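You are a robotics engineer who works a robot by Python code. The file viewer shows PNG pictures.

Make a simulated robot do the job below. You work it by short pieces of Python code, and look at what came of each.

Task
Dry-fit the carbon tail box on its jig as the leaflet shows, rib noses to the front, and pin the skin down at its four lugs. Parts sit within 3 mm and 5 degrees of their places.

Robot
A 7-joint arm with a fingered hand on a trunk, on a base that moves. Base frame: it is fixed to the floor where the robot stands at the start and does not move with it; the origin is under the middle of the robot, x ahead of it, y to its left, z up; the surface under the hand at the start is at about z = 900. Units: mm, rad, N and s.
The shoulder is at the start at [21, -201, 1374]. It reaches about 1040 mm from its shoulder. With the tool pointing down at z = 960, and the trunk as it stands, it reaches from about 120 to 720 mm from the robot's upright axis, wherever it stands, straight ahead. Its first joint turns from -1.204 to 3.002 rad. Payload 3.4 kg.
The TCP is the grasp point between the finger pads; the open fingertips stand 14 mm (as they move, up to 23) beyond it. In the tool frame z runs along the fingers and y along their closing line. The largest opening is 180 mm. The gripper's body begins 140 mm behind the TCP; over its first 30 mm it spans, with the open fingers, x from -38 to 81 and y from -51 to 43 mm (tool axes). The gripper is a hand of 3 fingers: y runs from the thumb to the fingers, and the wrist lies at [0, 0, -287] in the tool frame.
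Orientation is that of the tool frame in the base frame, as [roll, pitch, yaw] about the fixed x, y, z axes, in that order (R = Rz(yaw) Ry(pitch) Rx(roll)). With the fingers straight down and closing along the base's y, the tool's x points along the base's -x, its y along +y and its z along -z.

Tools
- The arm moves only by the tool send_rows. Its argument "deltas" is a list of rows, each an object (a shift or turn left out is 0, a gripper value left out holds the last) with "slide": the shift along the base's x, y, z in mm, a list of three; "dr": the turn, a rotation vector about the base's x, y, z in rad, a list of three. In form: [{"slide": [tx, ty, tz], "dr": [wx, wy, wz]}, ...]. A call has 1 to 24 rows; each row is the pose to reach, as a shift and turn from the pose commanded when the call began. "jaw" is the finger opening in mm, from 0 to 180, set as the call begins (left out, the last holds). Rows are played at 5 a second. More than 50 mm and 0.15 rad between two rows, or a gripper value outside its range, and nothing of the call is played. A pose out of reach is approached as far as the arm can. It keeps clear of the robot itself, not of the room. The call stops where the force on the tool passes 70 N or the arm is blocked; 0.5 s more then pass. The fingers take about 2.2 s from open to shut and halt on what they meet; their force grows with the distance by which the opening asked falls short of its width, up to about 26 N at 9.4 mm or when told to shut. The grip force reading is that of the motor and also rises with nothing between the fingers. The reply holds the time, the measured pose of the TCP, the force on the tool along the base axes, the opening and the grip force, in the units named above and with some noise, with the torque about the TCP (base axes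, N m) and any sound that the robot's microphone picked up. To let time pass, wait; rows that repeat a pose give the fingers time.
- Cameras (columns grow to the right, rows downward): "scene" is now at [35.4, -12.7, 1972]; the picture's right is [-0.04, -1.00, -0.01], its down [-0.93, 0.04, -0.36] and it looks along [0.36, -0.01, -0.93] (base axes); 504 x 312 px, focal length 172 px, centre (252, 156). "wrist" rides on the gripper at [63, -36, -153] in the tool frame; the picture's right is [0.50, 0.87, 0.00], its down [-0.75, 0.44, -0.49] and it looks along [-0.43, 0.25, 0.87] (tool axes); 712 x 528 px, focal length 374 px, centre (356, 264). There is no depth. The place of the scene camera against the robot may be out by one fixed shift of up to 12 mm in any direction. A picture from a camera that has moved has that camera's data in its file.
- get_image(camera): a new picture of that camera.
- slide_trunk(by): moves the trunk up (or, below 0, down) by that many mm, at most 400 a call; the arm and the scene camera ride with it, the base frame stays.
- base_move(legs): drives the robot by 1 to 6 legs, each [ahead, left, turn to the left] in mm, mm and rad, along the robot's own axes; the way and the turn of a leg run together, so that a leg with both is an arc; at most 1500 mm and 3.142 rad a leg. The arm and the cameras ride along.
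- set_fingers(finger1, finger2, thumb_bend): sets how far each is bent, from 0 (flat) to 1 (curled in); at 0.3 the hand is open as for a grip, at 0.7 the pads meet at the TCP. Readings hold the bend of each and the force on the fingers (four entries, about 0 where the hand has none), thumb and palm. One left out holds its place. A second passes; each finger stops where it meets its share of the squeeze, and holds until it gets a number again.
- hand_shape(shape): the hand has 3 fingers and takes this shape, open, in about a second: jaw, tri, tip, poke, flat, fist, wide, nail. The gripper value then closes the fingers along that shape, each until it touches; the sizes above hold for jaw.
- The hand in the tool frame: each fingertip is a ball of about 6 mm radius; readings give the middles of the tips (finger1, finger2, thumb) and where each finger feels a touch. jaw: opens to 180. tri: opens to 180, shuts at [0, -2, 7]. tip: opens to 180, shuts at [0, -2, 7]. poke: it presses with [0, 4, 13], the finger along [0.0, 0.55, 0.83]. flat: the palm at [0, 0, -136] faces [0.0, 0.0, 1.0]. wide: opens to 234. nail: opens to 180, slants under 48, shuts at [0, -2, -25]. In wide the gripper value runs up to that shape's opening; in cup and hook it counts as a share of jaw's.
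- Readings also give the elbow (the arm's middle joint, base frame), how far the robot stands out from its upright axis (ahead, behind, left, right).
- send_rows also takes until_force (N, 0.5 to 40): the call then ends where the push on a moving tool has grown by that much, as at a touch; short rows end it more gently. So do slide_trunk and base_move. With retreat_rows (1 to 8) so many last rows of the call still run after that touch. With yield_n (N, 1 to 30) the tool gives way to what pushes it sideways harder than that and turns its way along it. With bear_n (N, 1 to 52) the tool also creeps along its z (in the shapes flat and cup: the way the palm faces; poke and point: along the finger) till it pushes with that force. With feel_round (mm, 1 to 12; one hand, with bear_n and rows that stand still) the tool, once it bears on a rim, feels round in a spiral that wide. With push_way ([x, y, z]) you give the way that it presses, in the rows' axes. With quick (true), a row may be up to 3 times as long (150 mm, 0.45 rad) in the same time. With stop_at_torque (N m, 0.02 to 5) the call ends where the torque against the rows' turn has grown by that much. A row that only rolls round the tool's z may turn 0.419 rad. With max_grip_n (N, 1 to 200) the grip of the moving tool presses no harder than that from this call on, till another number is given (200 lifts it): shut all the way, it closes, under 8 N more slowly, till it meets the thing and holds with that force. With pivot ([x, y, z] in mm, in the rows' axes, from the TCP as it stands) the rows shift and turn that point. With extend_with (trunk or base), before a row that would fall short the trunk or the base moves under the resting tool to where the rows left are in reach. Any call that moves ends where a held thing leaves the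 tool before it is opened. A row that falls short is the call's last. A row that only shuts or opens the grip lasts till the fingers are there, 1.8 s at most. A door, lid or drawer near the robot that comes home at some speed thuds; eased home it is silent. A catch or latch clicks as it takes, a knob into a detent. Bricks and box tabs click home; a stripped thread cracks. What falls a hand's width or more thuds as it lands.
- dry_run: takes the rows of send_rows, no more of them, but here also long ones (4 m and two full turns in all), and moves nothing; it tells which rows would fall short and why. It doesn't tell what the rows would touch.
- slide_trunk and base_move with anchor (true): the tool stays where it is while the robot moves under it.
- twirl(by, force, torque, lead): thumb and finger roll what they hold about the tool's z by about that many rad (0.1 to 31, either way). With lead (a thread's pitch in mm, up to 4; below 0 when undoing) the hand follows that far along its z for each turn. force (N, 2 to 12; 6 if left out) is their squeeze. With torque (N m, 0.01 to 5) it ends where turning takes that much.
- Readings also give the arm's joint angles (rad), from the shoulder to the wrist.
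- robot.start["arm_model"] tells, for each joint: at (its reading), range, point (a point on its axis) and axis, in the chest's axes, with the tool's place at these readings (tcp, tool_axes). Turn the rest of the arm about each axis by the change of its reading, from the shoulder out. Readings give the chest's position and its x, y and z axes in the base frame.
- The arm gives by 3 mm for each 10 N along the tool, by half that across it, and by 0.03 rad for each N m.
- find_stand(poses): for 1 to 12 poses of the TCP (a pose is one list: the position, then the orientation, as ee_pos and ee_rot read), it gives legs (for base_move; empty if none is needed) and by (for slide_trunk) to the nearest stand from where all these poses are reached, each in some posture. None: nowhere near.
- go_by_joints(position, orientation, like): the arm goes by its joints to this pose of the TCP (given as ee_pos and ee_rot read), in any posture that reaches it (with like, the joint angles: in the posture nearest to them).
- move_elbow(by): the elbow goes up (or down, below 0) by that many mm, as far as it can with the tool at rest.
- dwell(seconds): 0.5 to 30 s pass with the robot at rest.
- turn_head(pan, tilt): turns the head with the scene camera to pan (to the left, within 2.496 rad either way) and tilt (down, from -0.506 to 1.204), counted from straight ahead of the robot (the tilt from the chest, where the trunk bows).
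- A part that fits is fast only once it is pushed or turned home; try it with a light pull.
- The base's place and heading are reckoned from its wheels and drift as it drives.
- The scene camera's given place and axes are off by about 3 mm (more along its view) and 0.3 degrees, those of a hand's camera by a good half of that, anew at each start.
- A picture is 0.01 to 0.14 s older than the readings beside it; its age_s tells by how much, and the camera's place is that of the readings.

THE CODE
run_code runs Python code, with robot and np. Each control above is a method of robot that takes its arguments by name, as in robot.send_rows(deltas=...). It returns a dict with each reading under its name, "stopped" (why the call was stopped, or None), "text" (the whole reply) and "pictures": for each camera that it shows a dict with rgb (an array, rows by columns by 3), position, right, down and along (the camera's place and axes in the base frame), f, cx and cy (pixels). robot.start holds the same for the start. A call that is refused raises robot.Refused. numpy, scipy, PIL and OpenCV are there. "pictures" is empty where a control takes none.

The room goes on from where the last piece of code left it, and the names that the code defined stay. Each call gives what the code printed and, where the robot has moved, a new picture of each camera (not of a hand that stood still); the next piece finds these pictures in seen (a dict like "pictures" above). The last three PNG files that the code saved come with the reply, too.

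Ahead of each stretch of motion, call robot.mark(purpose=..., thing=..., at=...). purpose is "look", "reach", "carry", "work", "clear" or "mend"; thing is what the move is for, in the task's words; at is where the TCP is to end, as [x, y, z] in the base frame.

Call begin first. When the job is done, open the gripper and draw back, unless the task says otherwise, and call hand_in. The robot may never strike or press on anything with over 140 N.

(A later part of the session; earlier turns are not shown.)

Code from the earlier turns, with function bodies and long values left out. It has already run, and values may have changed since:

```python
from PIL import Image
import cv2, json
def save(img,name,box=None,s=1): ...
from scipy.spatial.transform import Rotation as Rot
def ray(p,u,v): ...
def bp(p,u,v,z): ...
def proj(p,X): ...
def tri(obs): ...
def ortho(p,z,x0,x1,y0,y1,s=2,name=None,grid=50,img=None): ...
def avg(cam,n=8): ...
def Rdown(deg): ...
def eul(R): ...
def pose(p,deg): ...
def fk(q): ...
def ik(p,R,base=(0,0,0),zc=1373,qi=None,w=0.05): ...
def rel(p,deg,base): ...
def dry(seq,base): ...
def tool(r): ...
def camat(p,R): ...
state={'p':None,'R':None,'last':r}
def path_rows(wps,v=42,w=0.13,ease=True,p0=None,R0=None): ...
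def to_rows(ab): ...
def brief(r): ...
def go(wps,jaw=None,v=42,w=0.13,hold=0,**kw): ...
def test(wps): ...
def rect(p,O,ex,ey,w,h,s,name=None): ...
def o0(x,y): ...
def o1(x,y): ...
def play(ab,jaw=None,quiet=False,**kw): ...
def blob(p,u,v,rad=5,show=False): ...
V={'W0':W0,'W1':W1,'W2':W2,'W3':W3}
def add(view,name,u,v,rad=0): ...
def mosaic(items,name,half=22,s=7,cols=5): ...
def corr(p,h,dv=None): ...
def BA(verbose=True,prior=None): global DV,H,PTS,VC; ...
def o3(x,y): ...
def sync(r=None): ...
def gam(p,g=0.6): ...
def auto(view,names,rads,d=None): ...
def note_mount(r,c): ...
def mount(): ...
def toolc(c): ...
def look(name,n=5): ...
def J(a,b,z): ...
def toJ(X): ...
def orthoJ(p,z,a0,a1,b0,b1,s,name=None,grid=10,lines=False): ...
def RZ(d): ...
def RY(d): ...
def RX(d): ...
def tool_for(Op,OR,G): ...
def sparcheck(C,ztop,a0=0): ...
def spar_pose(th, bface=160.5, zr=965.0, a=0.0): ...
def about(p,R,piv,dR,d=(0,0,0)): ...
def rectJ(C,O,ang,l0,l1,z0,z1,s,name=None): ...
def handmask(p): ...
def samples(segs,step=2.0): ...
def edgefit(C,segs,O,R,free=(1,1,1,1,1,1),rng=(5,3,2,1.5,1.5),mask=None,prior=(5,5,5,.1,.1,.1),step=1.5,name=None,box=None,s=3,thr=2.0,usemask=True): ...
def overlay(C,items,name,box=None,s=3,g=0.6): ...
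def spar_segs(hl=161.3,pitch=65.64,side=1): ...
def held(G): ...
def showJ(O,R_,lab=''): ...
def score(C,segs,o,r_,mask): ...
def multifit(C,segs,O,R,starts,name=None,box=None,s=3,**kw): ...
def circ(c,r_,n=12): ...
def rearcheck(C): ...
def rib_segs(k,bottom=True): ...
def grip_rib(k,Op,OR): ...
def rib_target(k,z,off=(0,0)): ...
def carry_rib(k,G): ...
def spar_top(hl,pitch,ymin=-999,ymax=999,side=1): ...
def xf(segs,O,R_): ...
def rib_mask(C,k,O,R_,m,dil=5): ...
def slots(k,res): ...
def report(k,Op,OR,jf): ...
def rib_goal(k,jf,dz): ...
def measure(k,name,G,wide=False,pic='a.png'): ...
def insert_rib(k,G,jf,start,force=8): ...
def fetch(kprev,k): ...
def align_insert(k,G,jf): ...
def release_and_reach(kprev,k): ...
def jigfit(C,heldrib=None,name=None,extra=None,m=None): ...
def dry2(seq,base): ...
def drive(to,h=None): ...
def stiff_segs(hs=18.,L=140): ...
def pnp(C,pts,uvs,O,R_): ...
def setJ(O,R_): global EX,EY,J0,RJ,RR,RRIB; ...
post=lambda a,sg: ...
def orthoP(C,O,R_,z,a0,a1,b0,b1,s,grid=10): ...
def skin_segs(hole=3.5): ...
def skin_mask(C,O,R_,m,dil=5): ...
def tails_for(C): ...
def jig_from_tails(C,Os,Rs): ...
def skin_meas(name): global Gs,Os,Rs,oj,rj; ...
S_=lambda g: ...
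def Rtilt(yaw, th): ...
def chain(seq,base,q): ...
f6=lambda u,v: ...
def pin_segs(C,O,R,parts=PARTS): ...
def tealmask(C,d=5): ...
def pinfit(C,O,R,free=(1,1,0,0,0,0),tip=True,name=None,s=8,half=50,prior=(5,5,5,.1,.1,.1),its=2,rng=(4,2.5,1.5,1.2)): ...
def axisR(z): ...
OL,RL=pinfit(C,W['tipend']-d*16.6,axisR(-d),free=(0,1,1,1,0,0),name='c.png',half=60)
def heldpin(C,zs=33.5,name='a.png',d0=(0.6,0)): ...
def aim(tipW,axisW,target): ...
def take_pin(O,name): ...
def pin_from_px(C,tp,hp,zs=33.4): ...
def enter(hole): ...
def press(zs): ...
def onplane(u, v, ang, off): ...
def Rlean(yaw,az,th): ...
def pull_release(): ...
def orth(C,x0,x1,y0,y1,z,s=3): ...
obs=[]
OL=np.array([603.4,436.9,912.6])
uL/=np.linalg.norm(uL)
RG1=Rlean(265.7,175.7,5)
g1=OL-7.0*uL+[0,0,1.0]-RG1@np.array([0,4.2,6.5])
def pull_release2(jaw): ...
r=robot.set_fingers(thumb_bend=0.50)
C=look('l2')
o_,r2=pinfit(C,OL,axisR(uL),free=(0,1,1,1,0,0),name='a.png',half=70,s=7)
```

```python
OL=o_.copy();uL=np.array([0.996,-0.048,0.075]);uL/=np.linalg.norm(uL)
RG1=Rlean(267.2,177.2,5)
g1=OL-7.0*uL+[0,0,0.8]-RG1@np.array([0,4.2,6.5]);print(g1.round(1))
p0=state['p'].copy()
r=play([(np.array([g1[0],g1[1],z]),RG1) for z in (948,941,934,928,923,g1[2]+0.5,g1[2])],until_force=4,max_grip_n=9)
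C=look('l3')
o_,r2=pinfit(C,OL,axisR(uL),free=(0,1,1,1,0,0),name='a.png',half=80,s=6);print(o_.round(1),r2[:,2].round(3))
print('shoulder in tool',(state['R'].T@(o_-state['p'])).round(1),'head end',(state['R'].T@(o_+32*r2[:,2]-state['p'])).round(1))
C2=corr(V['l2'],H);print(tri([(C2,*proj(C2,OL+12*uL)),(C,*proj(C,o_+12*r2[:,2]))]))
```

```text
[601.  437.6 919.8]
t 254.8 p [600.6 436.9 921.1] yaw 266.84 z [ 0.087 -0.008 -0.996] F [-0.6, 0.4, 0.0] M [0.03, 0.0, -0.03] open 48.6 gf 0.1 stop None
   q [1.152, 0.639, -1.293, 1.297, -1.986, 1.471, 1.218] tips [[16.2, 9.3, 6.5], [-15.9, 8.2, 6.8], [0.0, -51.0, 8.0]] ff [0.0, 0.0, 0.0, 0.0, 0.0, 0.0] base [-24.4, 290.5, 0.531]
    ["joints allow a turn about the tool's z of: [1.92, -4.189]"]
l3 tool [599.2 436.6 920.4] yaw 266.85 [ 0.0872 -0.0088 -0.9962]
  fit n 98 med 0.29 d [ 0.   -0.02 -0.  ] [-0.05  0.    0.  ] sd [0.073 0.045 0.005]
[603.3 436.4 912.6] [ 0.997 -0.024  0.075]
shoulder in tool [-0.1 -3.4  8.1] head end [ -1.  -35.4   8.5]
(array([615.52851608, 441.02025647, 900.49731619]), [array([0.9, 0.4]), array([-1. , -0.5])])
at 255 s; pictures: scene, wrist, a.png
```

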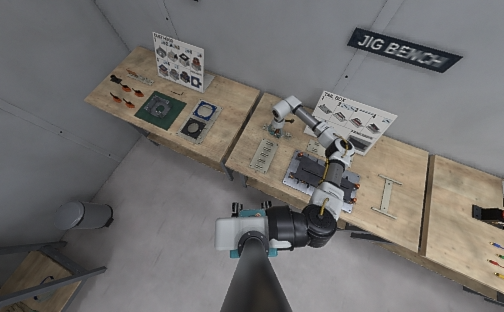

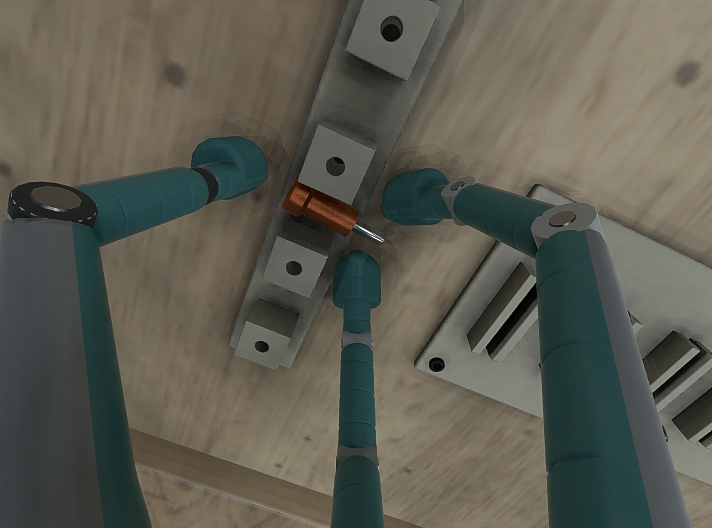

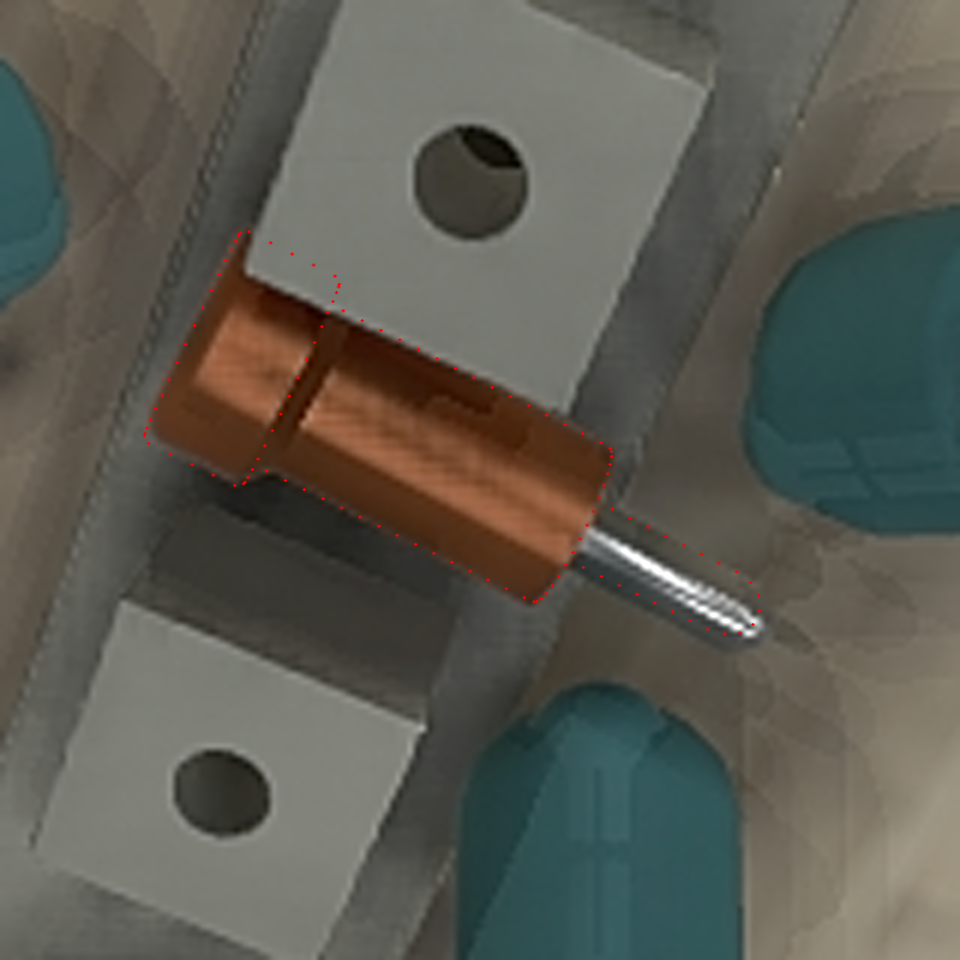

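```python
r=robot.set_fingers(finger1=0.70,finger2=0.70,thumb_bend=0.575);state['last']=r;brief(r);print(r['bend'])
C=look('l4')
o_,r2=pinfit(C,o_,r2,free=(0,1,1,1,0,0),name='a.png',half=80,s=6);print(o_.round(1),r2[:,2].round(3))
print('shoulder in tool',(state['R'].T@(o_-state['p'])).round(1),'head end',(state['R'].T@(o_+32*r2[:,2]-state['p'])).round(1))
```

```text
t 256.2 p [599.9 436.6 919.1] yaw 266.89 z [ 0.084 -0.01  -0.996] F [-2.5, -0.1, 0.1] M [0.02, 0.03, -0.01] open 27.1 gf 5.8 stop None
   q [1.152, 0.639, -1.293, 1.297, -1.984, 1.471, 1.218] tips [[7.4, 5.1, 7.3], [-8.4, 4.9, 8.4], [0.7, -35.7, 6.6]] ff [3.8, 5.0, 0.1, 0.1, 3.6, 0.0] base [-24.4, 290.6, 0.531]
    ['mean force: [-0.78, 0.01, -0.01]', 'touch: [[5.0, 2.1, 8.9], [-6.8, 2.7, 11.9], [0.2, -31.4, 6.9]]']
[0.69, 0.68, 0.56]
l4 tool [598.1 437.7 921.3] yaw 266.87 [ 0.0853 -0.0079 -0.9963]
  fit n 60 med 0.27 d [ 0.   -0.01 -0.  ] [-0.02  0.    0.  ] sd [0.086 0.191 0.006]
[603.1 436.6 912.6] [0.996 0.044 0.075]
shoulder in tool [ 0.8 -4.3  9.2] head end [ -2.3 -36.2   9.5]
at 256 s; pictures: scene, wrist, a.png
```

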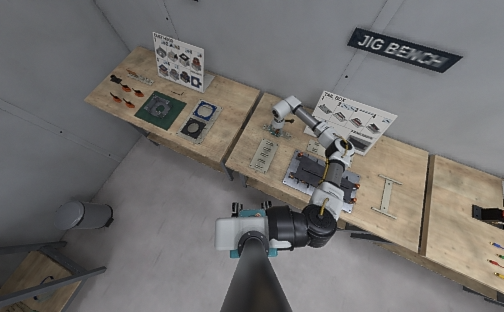

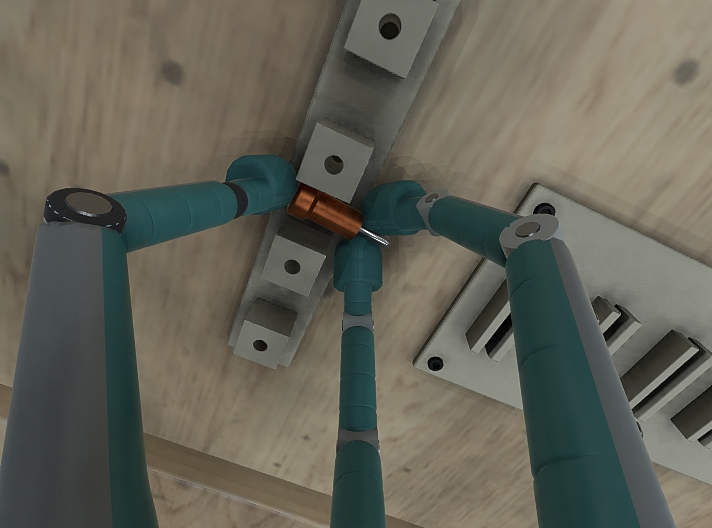

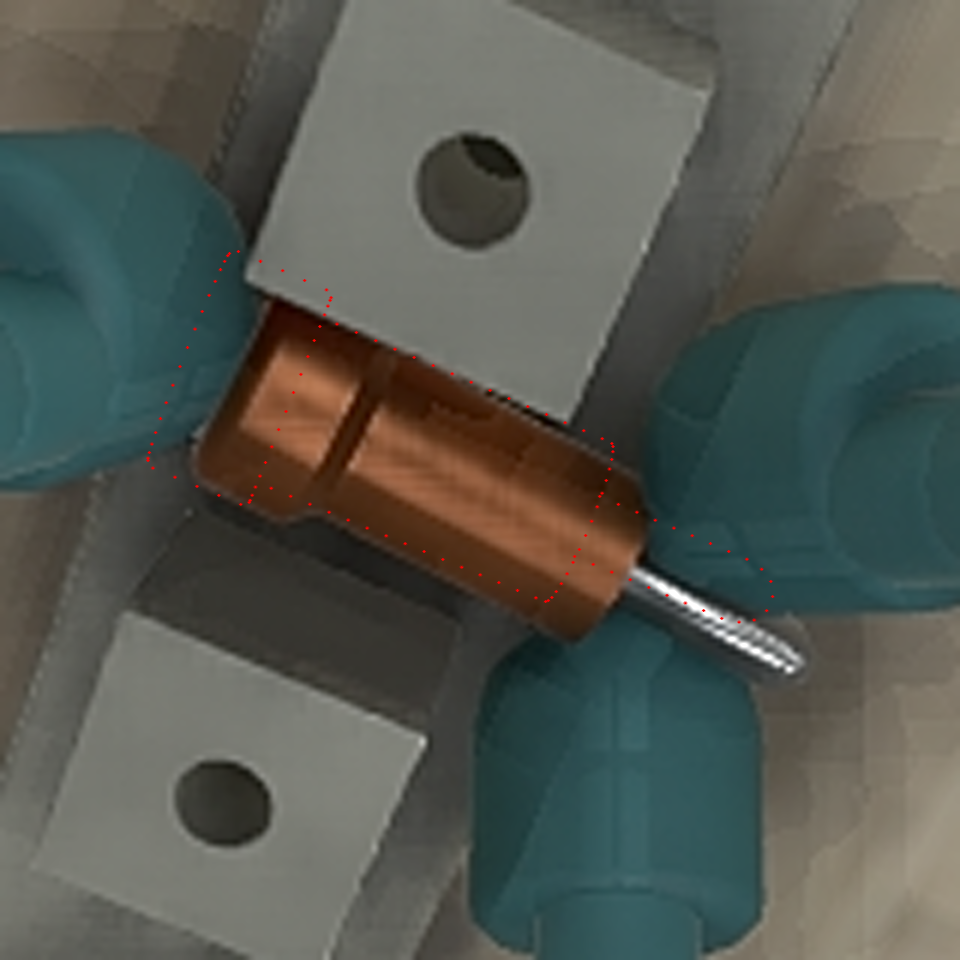

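```python
o_,r2=pinfit(C,OL-4.2*uL+[-1,0,0],axisR(uL),free=(0,1,1,1,0,0));print(o_.round(1),r2[:,2].round(3))
print('shoulder in tool',(state['R'].T@(o_-state['p'])).round(1),'head end',(state['R'].T@(o_+32*r2[:,2]-state['p'])).round(1))
Gp=(state['R'].T@(o_-state['p']),state['R'].T@r2)
p0,R0=state['p'].copy(),state['R'].copy()
robot.mark(purpose='carry',thing='pin',at=[570.,333.,914.])
r=play([(p0+[0,0.5,z],R0) for z in (3,8,14)])
C=look('l5')
o_,r2=pinfit(C,state['p']+state['R']@Gp[0],state['R']@Gp[1],free=(0,1,1,1,0,0),name='a.png',half=80,s=6);print(o_.round(1),r2[:,2].round(3))
print('shoulder in tool',(state['R'].T@(o_-state['p'])).round(1),'head end',(state['R'].T@(o_+32*r2[:,2]-state['p'])).round(1))
```

```text
fit n 57 med 0.3 d [ 0.   -0.   -0.02] [-0.01  0.    0.  ] sd [0.109 0.089 0.006]
[599.3 438.6 912.4] [ 0.997 -0.031  0.075]
shoulder in tool [-1.  -0.4  9. ] head end [ -1.7 -32.4   9.4]
t 257.3 p [600.  437.7 934.3] yaw 266.72 z [ 0.087 -0.008 -0.996] F [0.0, -0.7, -0.3] M [0.0, 0.04, -0.02] open 26.5 gf 6.6 stop None
   q [1.168, 0.642, -1.288, 1.312, -1.977, 1.494, 1.227] tips [[6.9, 4.7, 7.8], [-8.9, 4.3, 7.6], [-0.2, -35.9, 7.7]] ff [3.7, 4.0, 0.1, 0.0, 5.2, 0.0] base [-24.4, 290.5, 0.531]
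    ['touch: [[5.1, 0.6, 7.5], [-5.8, 1.8, 7.8], [-0.6, -32.2, 8.0]]', "joints allow a turn about the tool's z of: [2.269, -4.189]"]
l5 tool [599.6 438.  934.1] yaw 266.79 [ 0.0873 -0.0094 -0.9961]
  fit n 63 med 0.36 d [0.   0.06 0.01] [0.19 0.   0.  ] sd [0.096 0.079 0.006]
[601.5 439.1 925.2] [ 0.995 -0.059  0.077]
shoulder in tool [-1.3 -1.1  9.1] head end [ -1.2 -33.1   9.4]
at 257 s; pictures: scene, wrist, a.png
```

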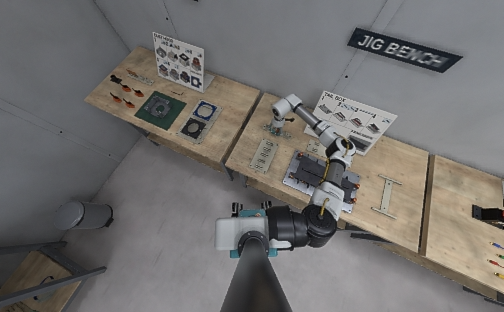

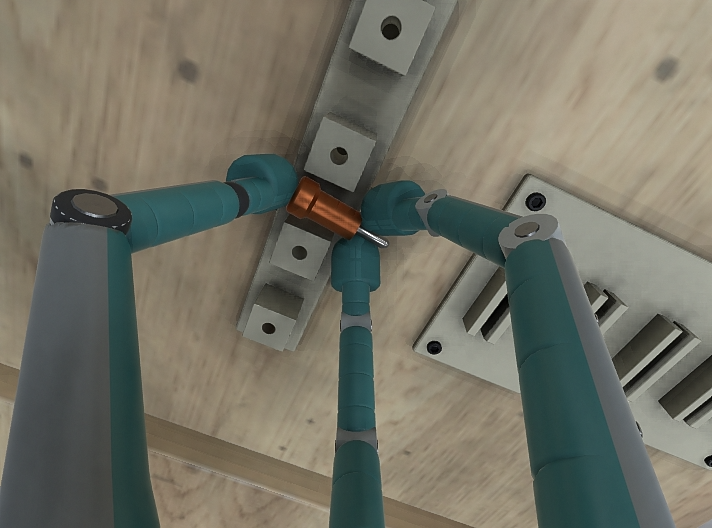

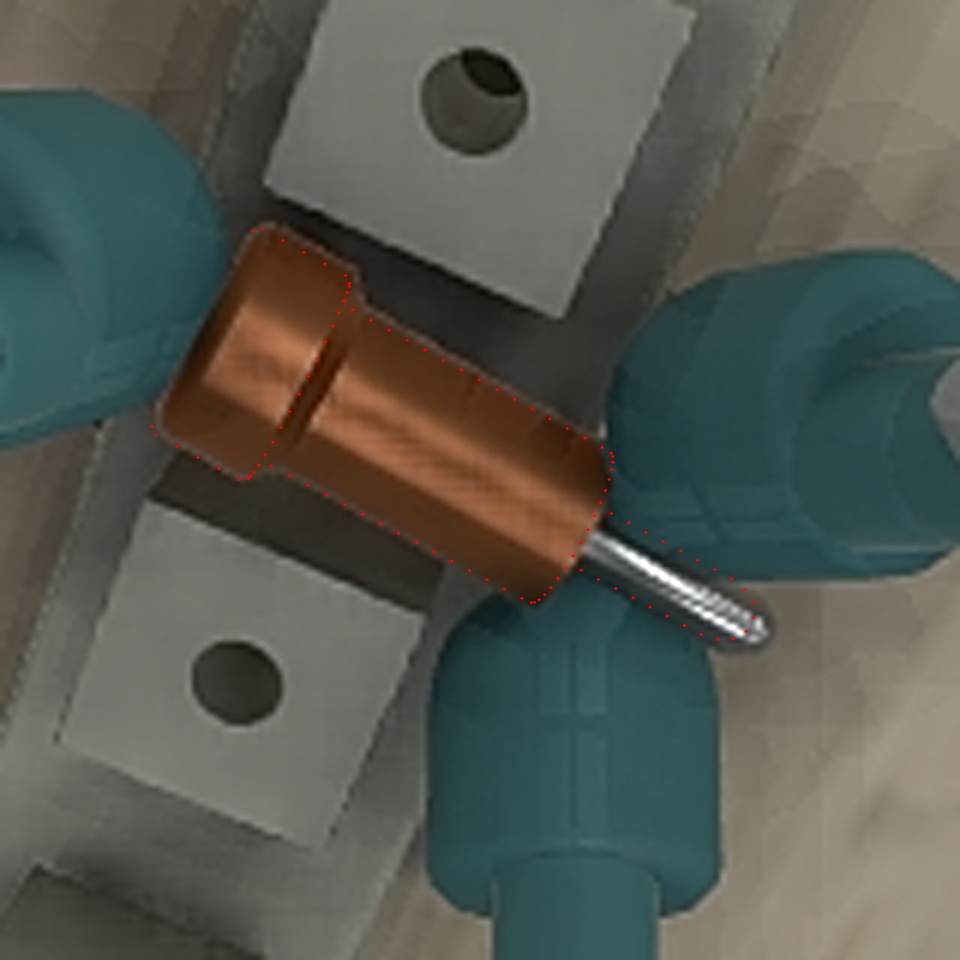

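```python
Gp=(state['R'].T@(o_-state['p']),state['R'].T@r2)
p0,R0=state['p'].copy(),state['R'].copy()
lay=np.array([562.,333.,916.])
RLAY=Rlean(90,0,4.5)
wps=[(p0+[-2,0,20],R0),(np.array([590,415,966.]),Rlean(305,215,4.5)),(np.array([577,378,966.]),Rlean(360,270,4.5)),(np.array([566,345,950.]),Rlean(415,325,4.5)),(lay+[0,0,14],RLAY)]
test(wps)
ab=path_rows(wps,14,0.145);print(len(ab))
r=play(ab)
C=look('l6')
o_,r2=pinfit(C,state['p']+state['R']@Gp[0],state['R']@Gp[1],free=(0,1,1,1,0,0),name='a.png',half=80,s=6);print(o_.round(1),r2[:,2].round(3))
print('shoulder in tool',(state['R'].T@(o_-state['p'])).round(1),'head end',(state['R'].T@(o_+32*r2[:,2]-state['p'])).round(1))
```

```text
would fall short: row 11 (row 11: joint 6, 7 at its end (1 is at the shoulder); short by 2.0 mm and 0.942 rad; another posture of the arm reaches the last pose; with extend_with the robot looks for a place from which the rows are in reach)
26
t 263.5 p [562.3 332.8 931.4] yaw 90.3 z [-0.08  -0.001 -0.997] F [-0.2, 0.7, -0.4] M [-0.02, 0.03, 0.0] open 26.5 gf 6.8 stop None
   q [1.194, 0.899, -1.422, 1.463, -1.723, 1.436, -2.058] tips [[6.9, 4.7, 7.8], [-8.9, 4.3, 7.6], [-0.2, -35.9, 7.7]] ff [4.1, 4.2, 0.0, 0.1, 5.1, 0.0] base [-24.4, 290.5, 0.531]
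    ['touch: [[4.7, 0.5, 7.8], [-6.2, 2.1, 8.0], [0.0, -32.3, 8.0]]', "joints allow a turn about the tool's z of: [5.061, -0.873]"]
l6 tool [562.8 333.3 929.2] yaw 90.28 [-7.850e-02 -8.000e-04 -9.969e-01]
  fit n 61 med 0.53 d [0. 0. 0.] [0.01 0.   0.  ] sd [0.132 0.08  0.006]
[561.3 332.  920.2] [-0.998  0.013  0.068]
shoulder in tool [-1.2 -0.7  9. ] head end [ -0.6 -32.7   9.4]
at 264 s; pictures: scene, wrist, a.png
```

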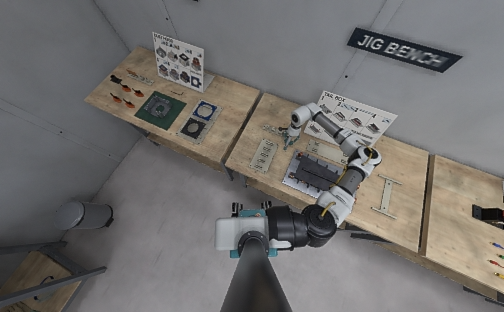

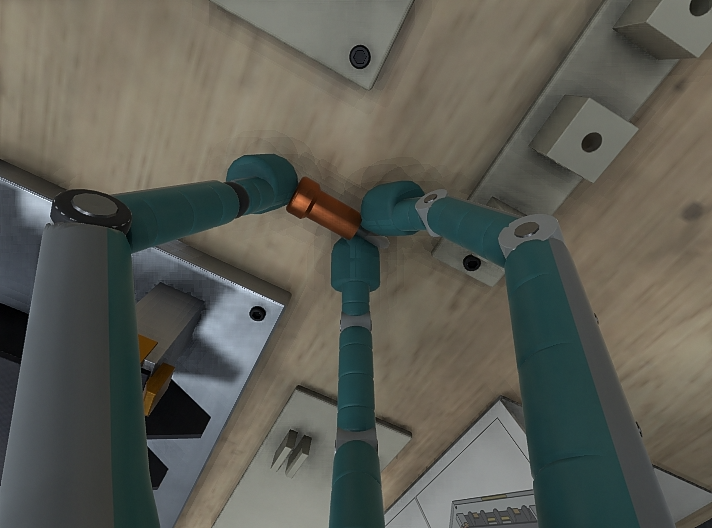

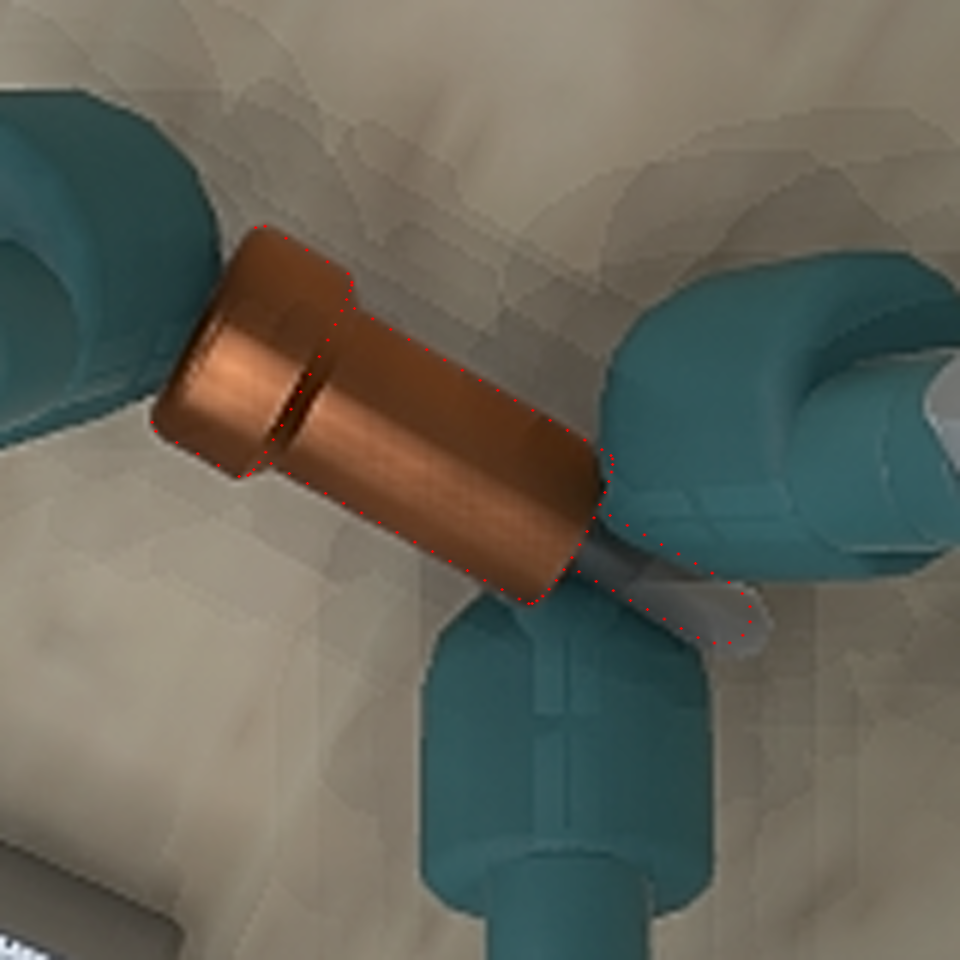

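```python
p0,R0=state['p'].copy(),state['R'].copy()
r=play([(p0-[0,0,z],R0) for z in (4,8,10.5,12.5,14,15.5,17,18.5)],until_force=2)
C=look('l7')
o_,r2=pinfit(C,state['p']+state['R']@Gp[0],state['R']@Gp[1],free=(0,1,1,1,0,0),name='a.png',half=80,s=6);print(o_.round(1),r2[:,2].round(3))
print('shoulder in tool',(state['R'].T@(o_-state['p'])).round(1),'head end',(state['R'].T@(o_+32*r2[:,2]-state['p'])).round(1))
```

```text
t 265.6 p [561.6 332.9 915.5] yaw 90.3 z [-0.08  -0.003 -0.997] F [-0.1, 0.4, 0.7] M [-0.02, -0.02, 0.01] open 26.5 gf 7.7 stop stopped in row 8: the force on the tool changed by as much as was asked; the commanded pose now lies on the row's line, as far along as the tool got
   q [1.175, 0.89, -1.428, 1.447, -1.733, 1.412, -2.065] tips [[6.9, 4.7, 7.8], [-8.9, 4.3, 7.6], [0.4, -37.0, 8.5]] ff [4.8, 5.3, 0.1, 0.0, 5.5, 0.0] base [-24.4, 290.5, 0.531]
    ['touch: [[4.6, 2.2, 9.2], [-6.7, 2.1, 9.1], [-0.6, -32.5, 7.6]]', "joints allow a turn about the tool's z of: [5.061, -0.873]", "stopped in row 8: the force on the tool changed by as much as was asked; the commanded pose now lies on the row's line, as far along as the tool got"]
l7 tool [562.4 334.3 915.2] yaw 90.36 [-0.0815 -0.0021 -0.9967]
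  fit n 65 med 0.33 d [0. 0. 0.] [0.01 0.   0.  ] sd [0.135 0.108 0.006]
[560.3 332.9 906.3] [-0.997  0.009  0.071]
shoulder in tool [-1.4 -1.4  9.1] head end [ -0.9 -33.4   9.4]
at 266 s; pictures: scene, wrist, a.png
```

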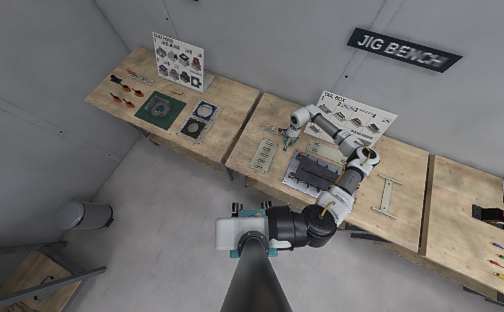

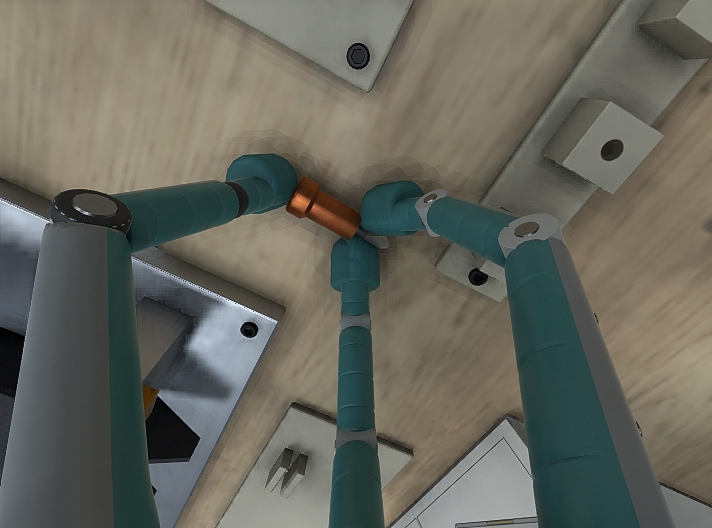

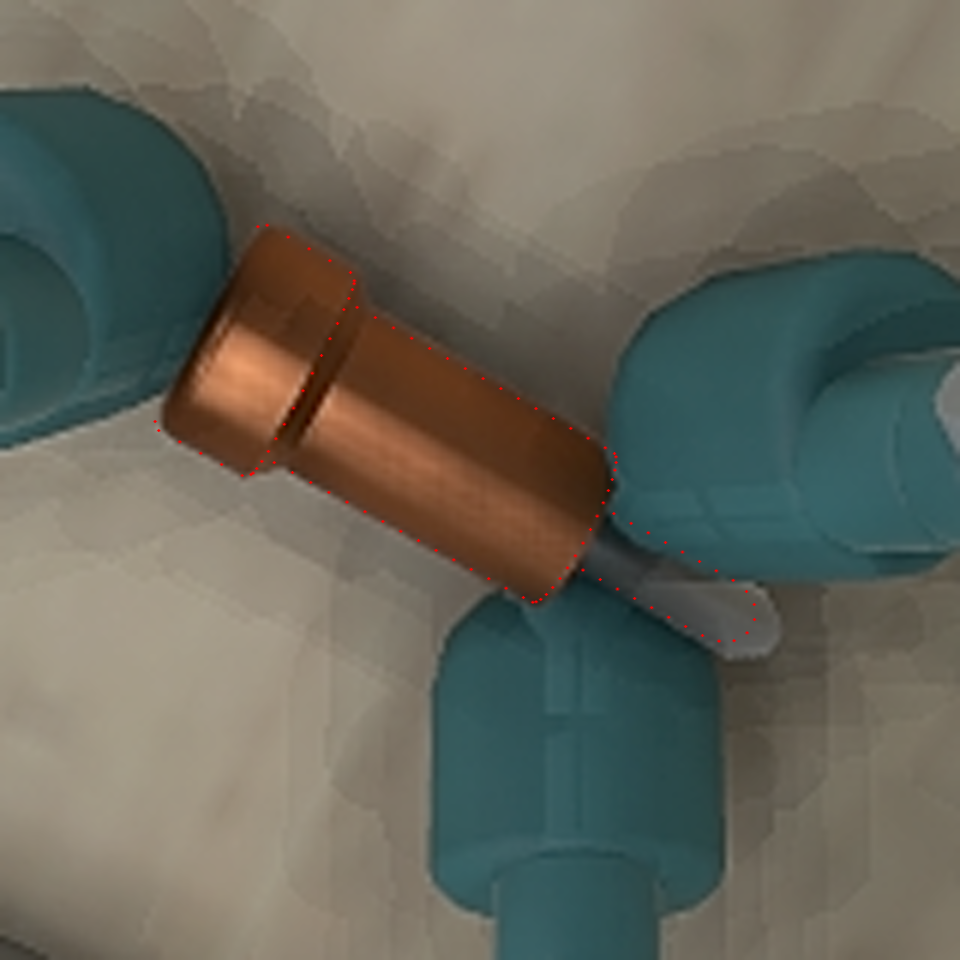

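```python
robot.mark(purpose='clear',thing='pin',at=[562.,333.,945.])
r=robot.set_fingers(finger1=0.645,finger2=0.645,thumb_bend=0.52);state['last']=r;brief(r)
C=look('l8')
uT=np.array([-0.996,0.009,0.085])
o_,r2=pinfit(C,[o_[0],o_[1],906.6],axisR(uT),free=(0,1,1,1,0,0),name='a.png',half=80,s=6,its=3);print(o_.round(1),r2[:,2].round(3))
```

```text
t 266.6 p [561.5 333.  915.8] yaw 90.3 z [-0.08  -0.003 -0.997] F [0.5, 0.3, -0.1] M [-0.02, 0.01, 0.03] open 43.9 gf 0.3 stop None
   q [1.175, 0.89, -1.428, 1.447, -1.733, 1.414, -2.065] tips [[17.2, 9.2, 6.2], [-17.6, 10.3, 8.0], [-0.4, -46.7, 7.2]] ff [0.1, 0.2, 0.0, 0.0, 0.1, 0.0] base [-24.4, 290.6, 0.531]
    ['mean force: [0.1, 0.03, 0.53]']
l8 tool [562.3 334.3 915.5] yaw 90.37 [-0.0822 -0.0021 -0.9966]
  fit n 95 med 0.24 d [0. 0. 0.] [-0.  0.  0.] sd [0.068 0.051 0.004]
[559.9 333.7 906.6] [-0.996 -0.009  0.085]
at 267 s; pictures: scene, wrist, a.png
```

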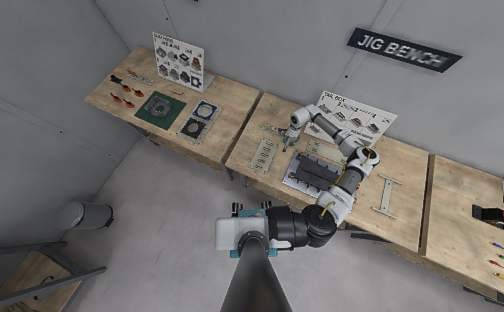

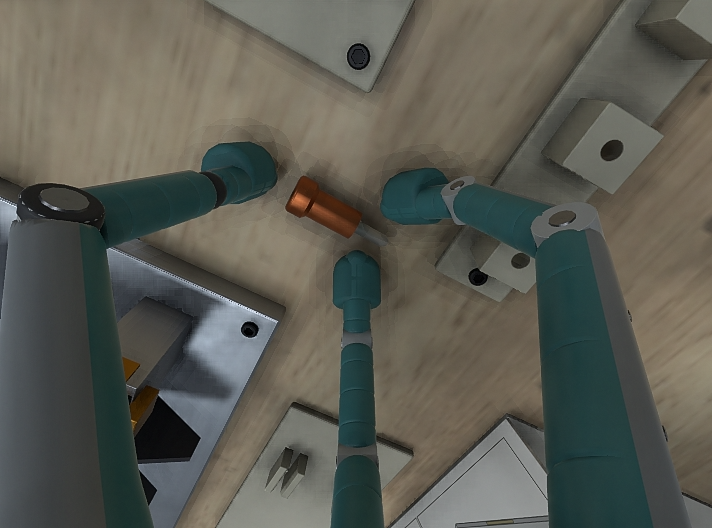

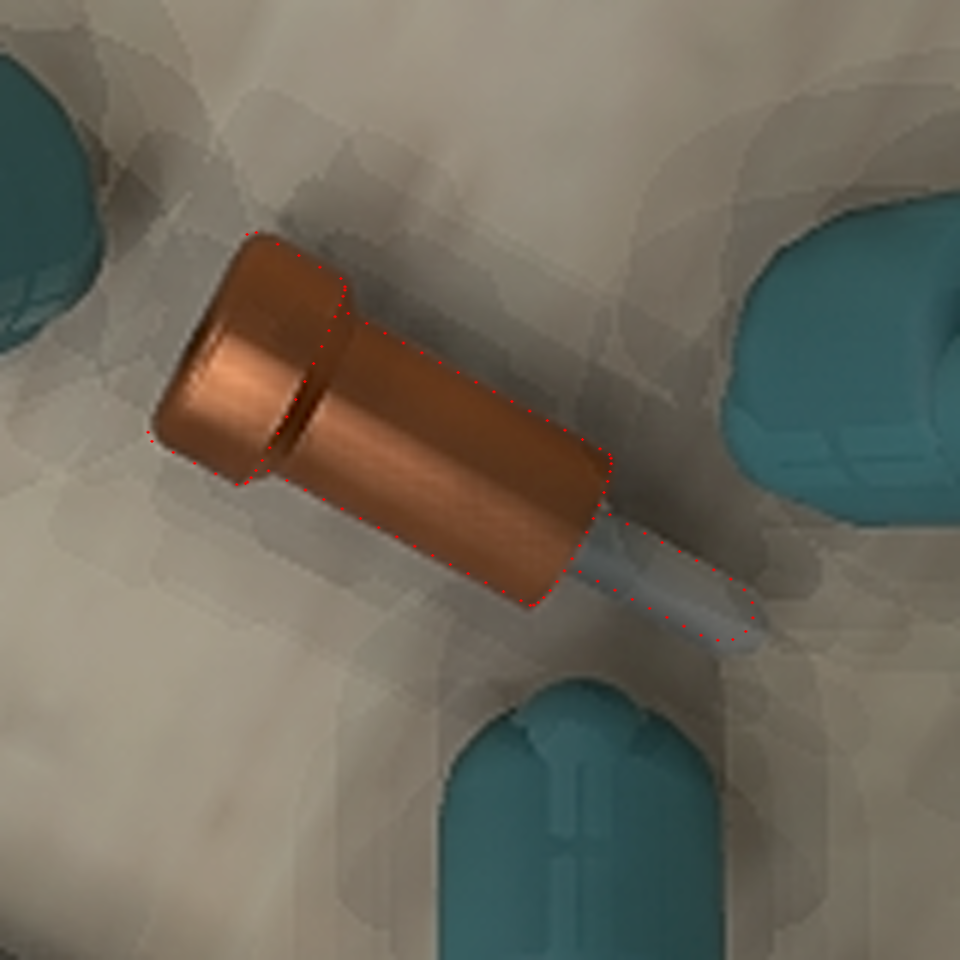

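```python
OT=o_.copy();uT=r2[:,2].copy()
TH=52.
az=np.degrees(np.arctan2(uT[1],uT[0]))%360;print(az)
RG2=Rlean(az+90,az,TH)
hc=OT+27.6*uT
g2=hc-RG2@np.array([0,8.45,6.3]);print(g2.round(1),'F pre z',(g2+RG2@[0,10.75,7])[2])
p0,R0=state['p'].copy(),state['R'].copy()
wps=[(np.array([556,333,950.]),Rlean(410,az,6)),(np.array([546,333,955.]),Rlean(350,az,24)),(np.array([536,333,950.]),Rlean(300,az,42)),(g2+[-4,0,20],RG2)]
base=tuple(state['last']['robot x, y, heading'])
q=chain([('w%d'%i,p,R) for i,(p,R) in enumerate(wps)]+[('g2',g2,RG2)],base,np.array(state['last']['joint angles']))
chain([('up',(500,320,1020),Rlean(270,180,20)),('NL',(367,222,1030),Rlean(270,0,33)),('NL',(367,222,1030),Rlean(250,340,33)),('NL',(367,222,1030),Rlean(230,320,33))],base,q)
rows=[{'slide':list(map(float,p-p0)),'dr':list(map(float,Rot.from_matrix(R@R0.T).as_rotvec()))} for p,R in wps[:3]]
print(robot.dry_run(deltas=rows)['text'].split('\n')[0])
```

```text
180.53779595153281
[532.6 333.5 919.5] F pre z 906.7360410521782
   w0       [ 1.22  0.96 -1.44  1.67 -1.88  1.4  -1.18] err 0.00 margin 0.61 j6
   w1       [ 1.25  0.97 -1.53  1.96 -2.25  1.42  0.2 ] err 0.00 margin 0.55 j4
   w2       [ 1.24  0.9  -1.69  2.15 -2.66  1.59  1.38] err 0.00 margin 0.20 j5
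   w3       [ 1.27  0.78 -1.89  2.17 -2.86  1.72  2.09] err 0.00 margin 0.00 j5
   g2       [ 1.3   0.74 -1.98  2.12 -2.86  1.67  2.15] err 0.00 margin 0.00 j5
   up       [ 1.45  1.03 -1.61  2.1  -2.04  1.49  1.64] err 0.00 margin 0.41 j4
   NL       [ 1.3   1.25 -1.61  1.83 -1.21  1.57  1.07] err 0.00 margin 0.43 j6
   NL       [ 1.26  1.39 -1.6   1.9  -1.15  1.4   1.27] err 0.00 margin 0.60 j6
   NL       [ 1.23  1.54 -1.62  1.99 -1.13  1.2   1.49] err 0.00 margin 0.52 j4
every row is in reach
at 267 s; pictures: scene, wrist
```

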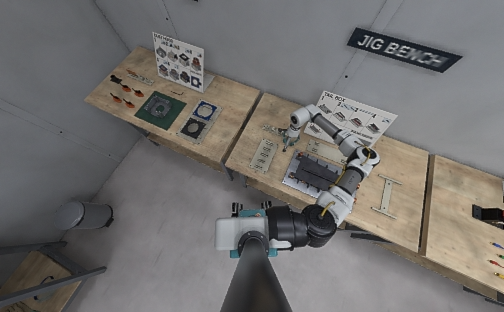

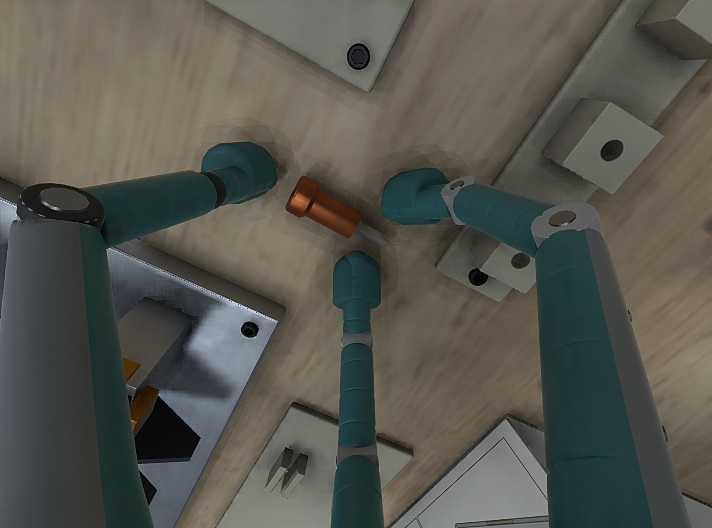

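```python
def rows_long(seq):
    p0,R0=state['p'],state['R'];rows=[];prev=np.zeros(3)
    for p,R in seq:
        v=Rot.from_matrix(R@R0.T).as_rotvec();n=np.linalg.norm(v)
        if n>1e-6:
            alt=v*(n-2*np.pi)/n
            if np.linalg.norm(alt-prev)<np.linalg.norm(v-prev): v=alt
        prev=v;rows.append({'slide':list(map(float,p-p0)),'dr':list(map(float,v))})
    return rows
full=wps+[(g2,RG2),(g2+[0,0,30],RG2),(np.array([500,320,1020.]),Rlean(270,180,20)),(np.array([367,222,1040.]),Rlean(260,350,33))]
print(robot.dry_run(deltas=rows_long(full))['text'].split('\n')[0])
a,b,pts=fk(q);Rb=Rot.from_euler('z',base[2]).as_matrix()
print([(Rb@(x+np.array([1,-7.5,0]))+[base[0],base[1],1375]).round(0).tolist() for x in pts])
for th in (45,48):
    R_=Rlean(az+90,az,th)
    print(th,robot.dry_run(deltas=rows_long(wps[:3]+[(g2,R_)]))['text'].split('\n')[0])
```

```text
every row is in reach
[[56.0, 191.0, 1376.0], [94.0, 126.0, 1377.0], [204.0, 101.0, 1354.0], [464.0, 67.0, 1285.0], [443.0, 169.0, 1229.0], [306.0, 331.0, 1096.0], [350.0, 332.0, 1062.0]]
45 every row is in reach
48 every row is in reach
at 267 s; pictures: scene, wrist
```

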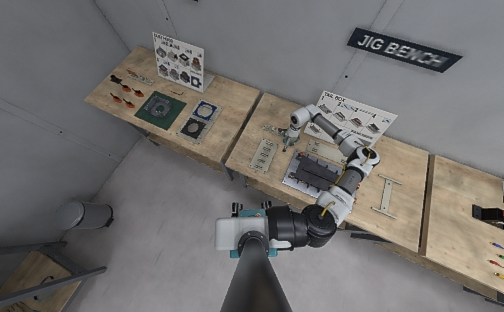

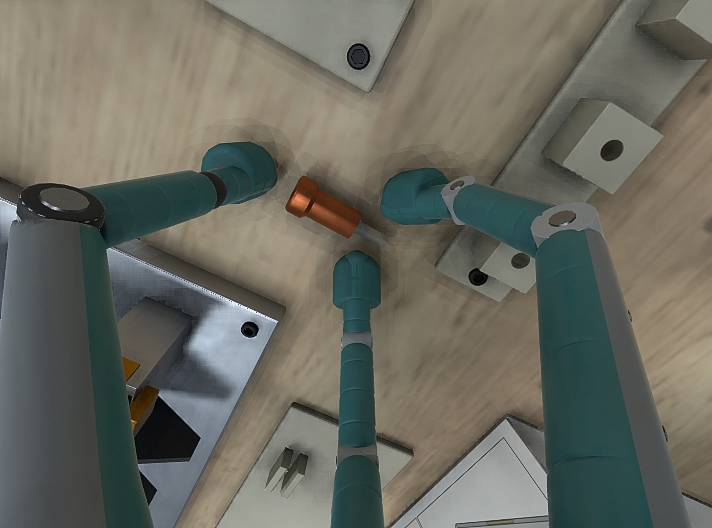

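```python
p0,R0=state['p'].copy(),state['R'].copy()
r=play([(p0+[0,0,5],R0),(p0+[0,0,15],R0),(p0+[-1,0,24],RZ(-7)@R0),(p0+[-2,0,29],RZ(-15)@R0)])
robot.mark(purpose='reach',thing='pin',at=[float(x) for x in g2])
ab=path_rows(wps,14,0.145);print(len(ab))
r=play(ab,jaw=30,max_grip_n=20)
C=look('m1')
o_,r2=pinfit(C,OT,axisR(uT),free=(0,1,1,1,0,0),name='a.png',half=80,s=6,its=3,rng=(7,5,3,2,1.5));print(o_.round(1),r2[:,2].round(3))
```

```text
t 268.0 p [560.9 333.  943.4] yaw 75.46 z [-0.078  0.019 -0.997] F [0.1, 0.7, -0.4] M [0.01, 0.01, -0.03] open 44.6 gf 0.1 stop None
   q [1.192, 0.922, -1.395, 1.492, -1.714, 1.443, -1.799] tips [[16.5, 9.9, 7.3], [-17.6, 10.3, 8.0], [-0.4, -46.7, 7.2]] ff [0.0, 0.0, 0.1, 0.0, 0.0, 0.0] base [-24.4, 290.6, 0.531]
    ["joints allow a turn about the tool's z of: [4.887, -1.047]"]
23
t 273.0 p [529.  332.8 940.5] yaw 270.73 z [ 0.787  0.013 -0.617] F [0.3, 1.4, 0.1] M [-0.03, -0.01, 0.01] open 29.9 gf 0.1 stop None
   q [1.274, 0.78, -1.897, 2.183, -2.869, 1.73, 2.096] tips [[18.4, 10.7, 7.3], [-17.9, 11.0, 7.1], [0.3, -21.0, 7.5]] ff [0.0, 0.0, 0.0, 0.0, 0.0, 0.0] base [-24.3, 290.5, 0.531]
    ["joints allow a turn about the tool's z of: [0.873, -5.585]"]
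m1 tool [527.9 332.  939. ] yaw 270.68 [ 0.7854  0.0119 -0.6189]
  fit n 75 med 0.18 d [ 0.  0. -0.] [0. 0. 0.] sd [0.072 0.101 0.004]
[561.1 332.8 906.5] [-0.996  0.004  0.085]
at 273 s; pictures: scene, wrist, a.png
```

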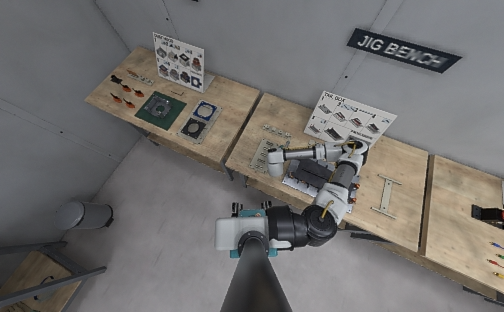

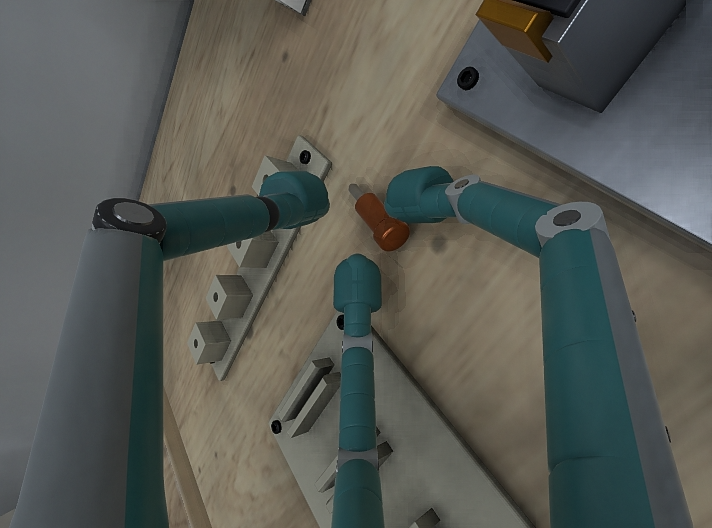

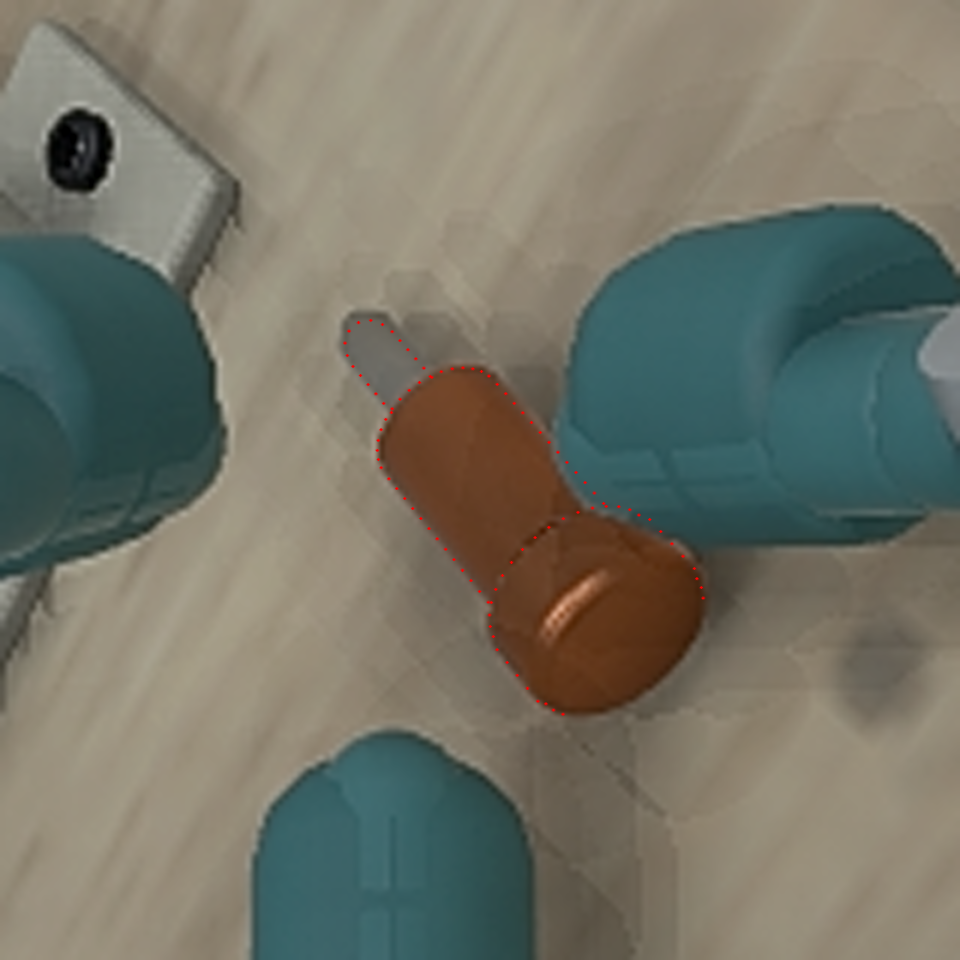

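```python
hc=o_+27.6*r2[:,2]
g2=hc-RG2@np.array([0,8.45,6.3])+[0.3,0,0];print(g2.round(1))
r=play([(g2+d,RG2) for d in ([-2,0,15],[-0.5,0,10],[0,0,6],[0,0,3],[0,0,1],[0,0,0])],until_force=2.5)
C=look('m2')
o_,r2=pinfit(C,o_,r2,free=(0,1,1,1,0,0),name='a.png',half=80,s=6,its=3);print(o_.round(1),r2[:,2].round(3))
hc=o_+27.6*r2[:,2];print('head centre in tool',(state['R'].T@(hc-state['p'])).round(1))
for t in r['fingertips']: print((state['p']+state['R']@np.array(t)).round(1))
```

```text
[534.2 332.9 919.4]
t 274.5 p [535.  334.5 920.2] yaw 270.79 z [ 0.788  0.01  -0.616] F [-0.2, -0.7, 0.1] M [-0.02, 0.03, 0.01] open 29.9 gf 0.0 stop None
   q [1.309, 0.738, -1.977, 2.129, -2.859, 1.691, 2.149] tips [[18.4, 10.7, 7.3], [-17.9, 11.0, 7.1], [0.3, -21.0, 7.5]] ff [0.0, 0.0, 0.0, 0.0, 0.1, 0.0] base [-24.4, 290.5, 0.531]
    ["joints allow a turn about the tool's z of: [0.873, -5.585]"]
m2 tool [534.3 333.3 920.5] yaw 270.69 [ 0.7876  0.0081 -0.6161]
  fit n 88 med 0.26 d [0. 0. 0.] [0. 0. 0.] sd [0.095 0.093 0.005]
[561.7 332.2 906.5] [-0.996  0.008  0.085]
head centre in tool [0.9 9.3 7.1]
[533.7 314.9 907.6]
[532.9 351.2 907.4]
[553.2 333.3 932.4]
at 275 s; pictures: scene, wrist, a.png
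```

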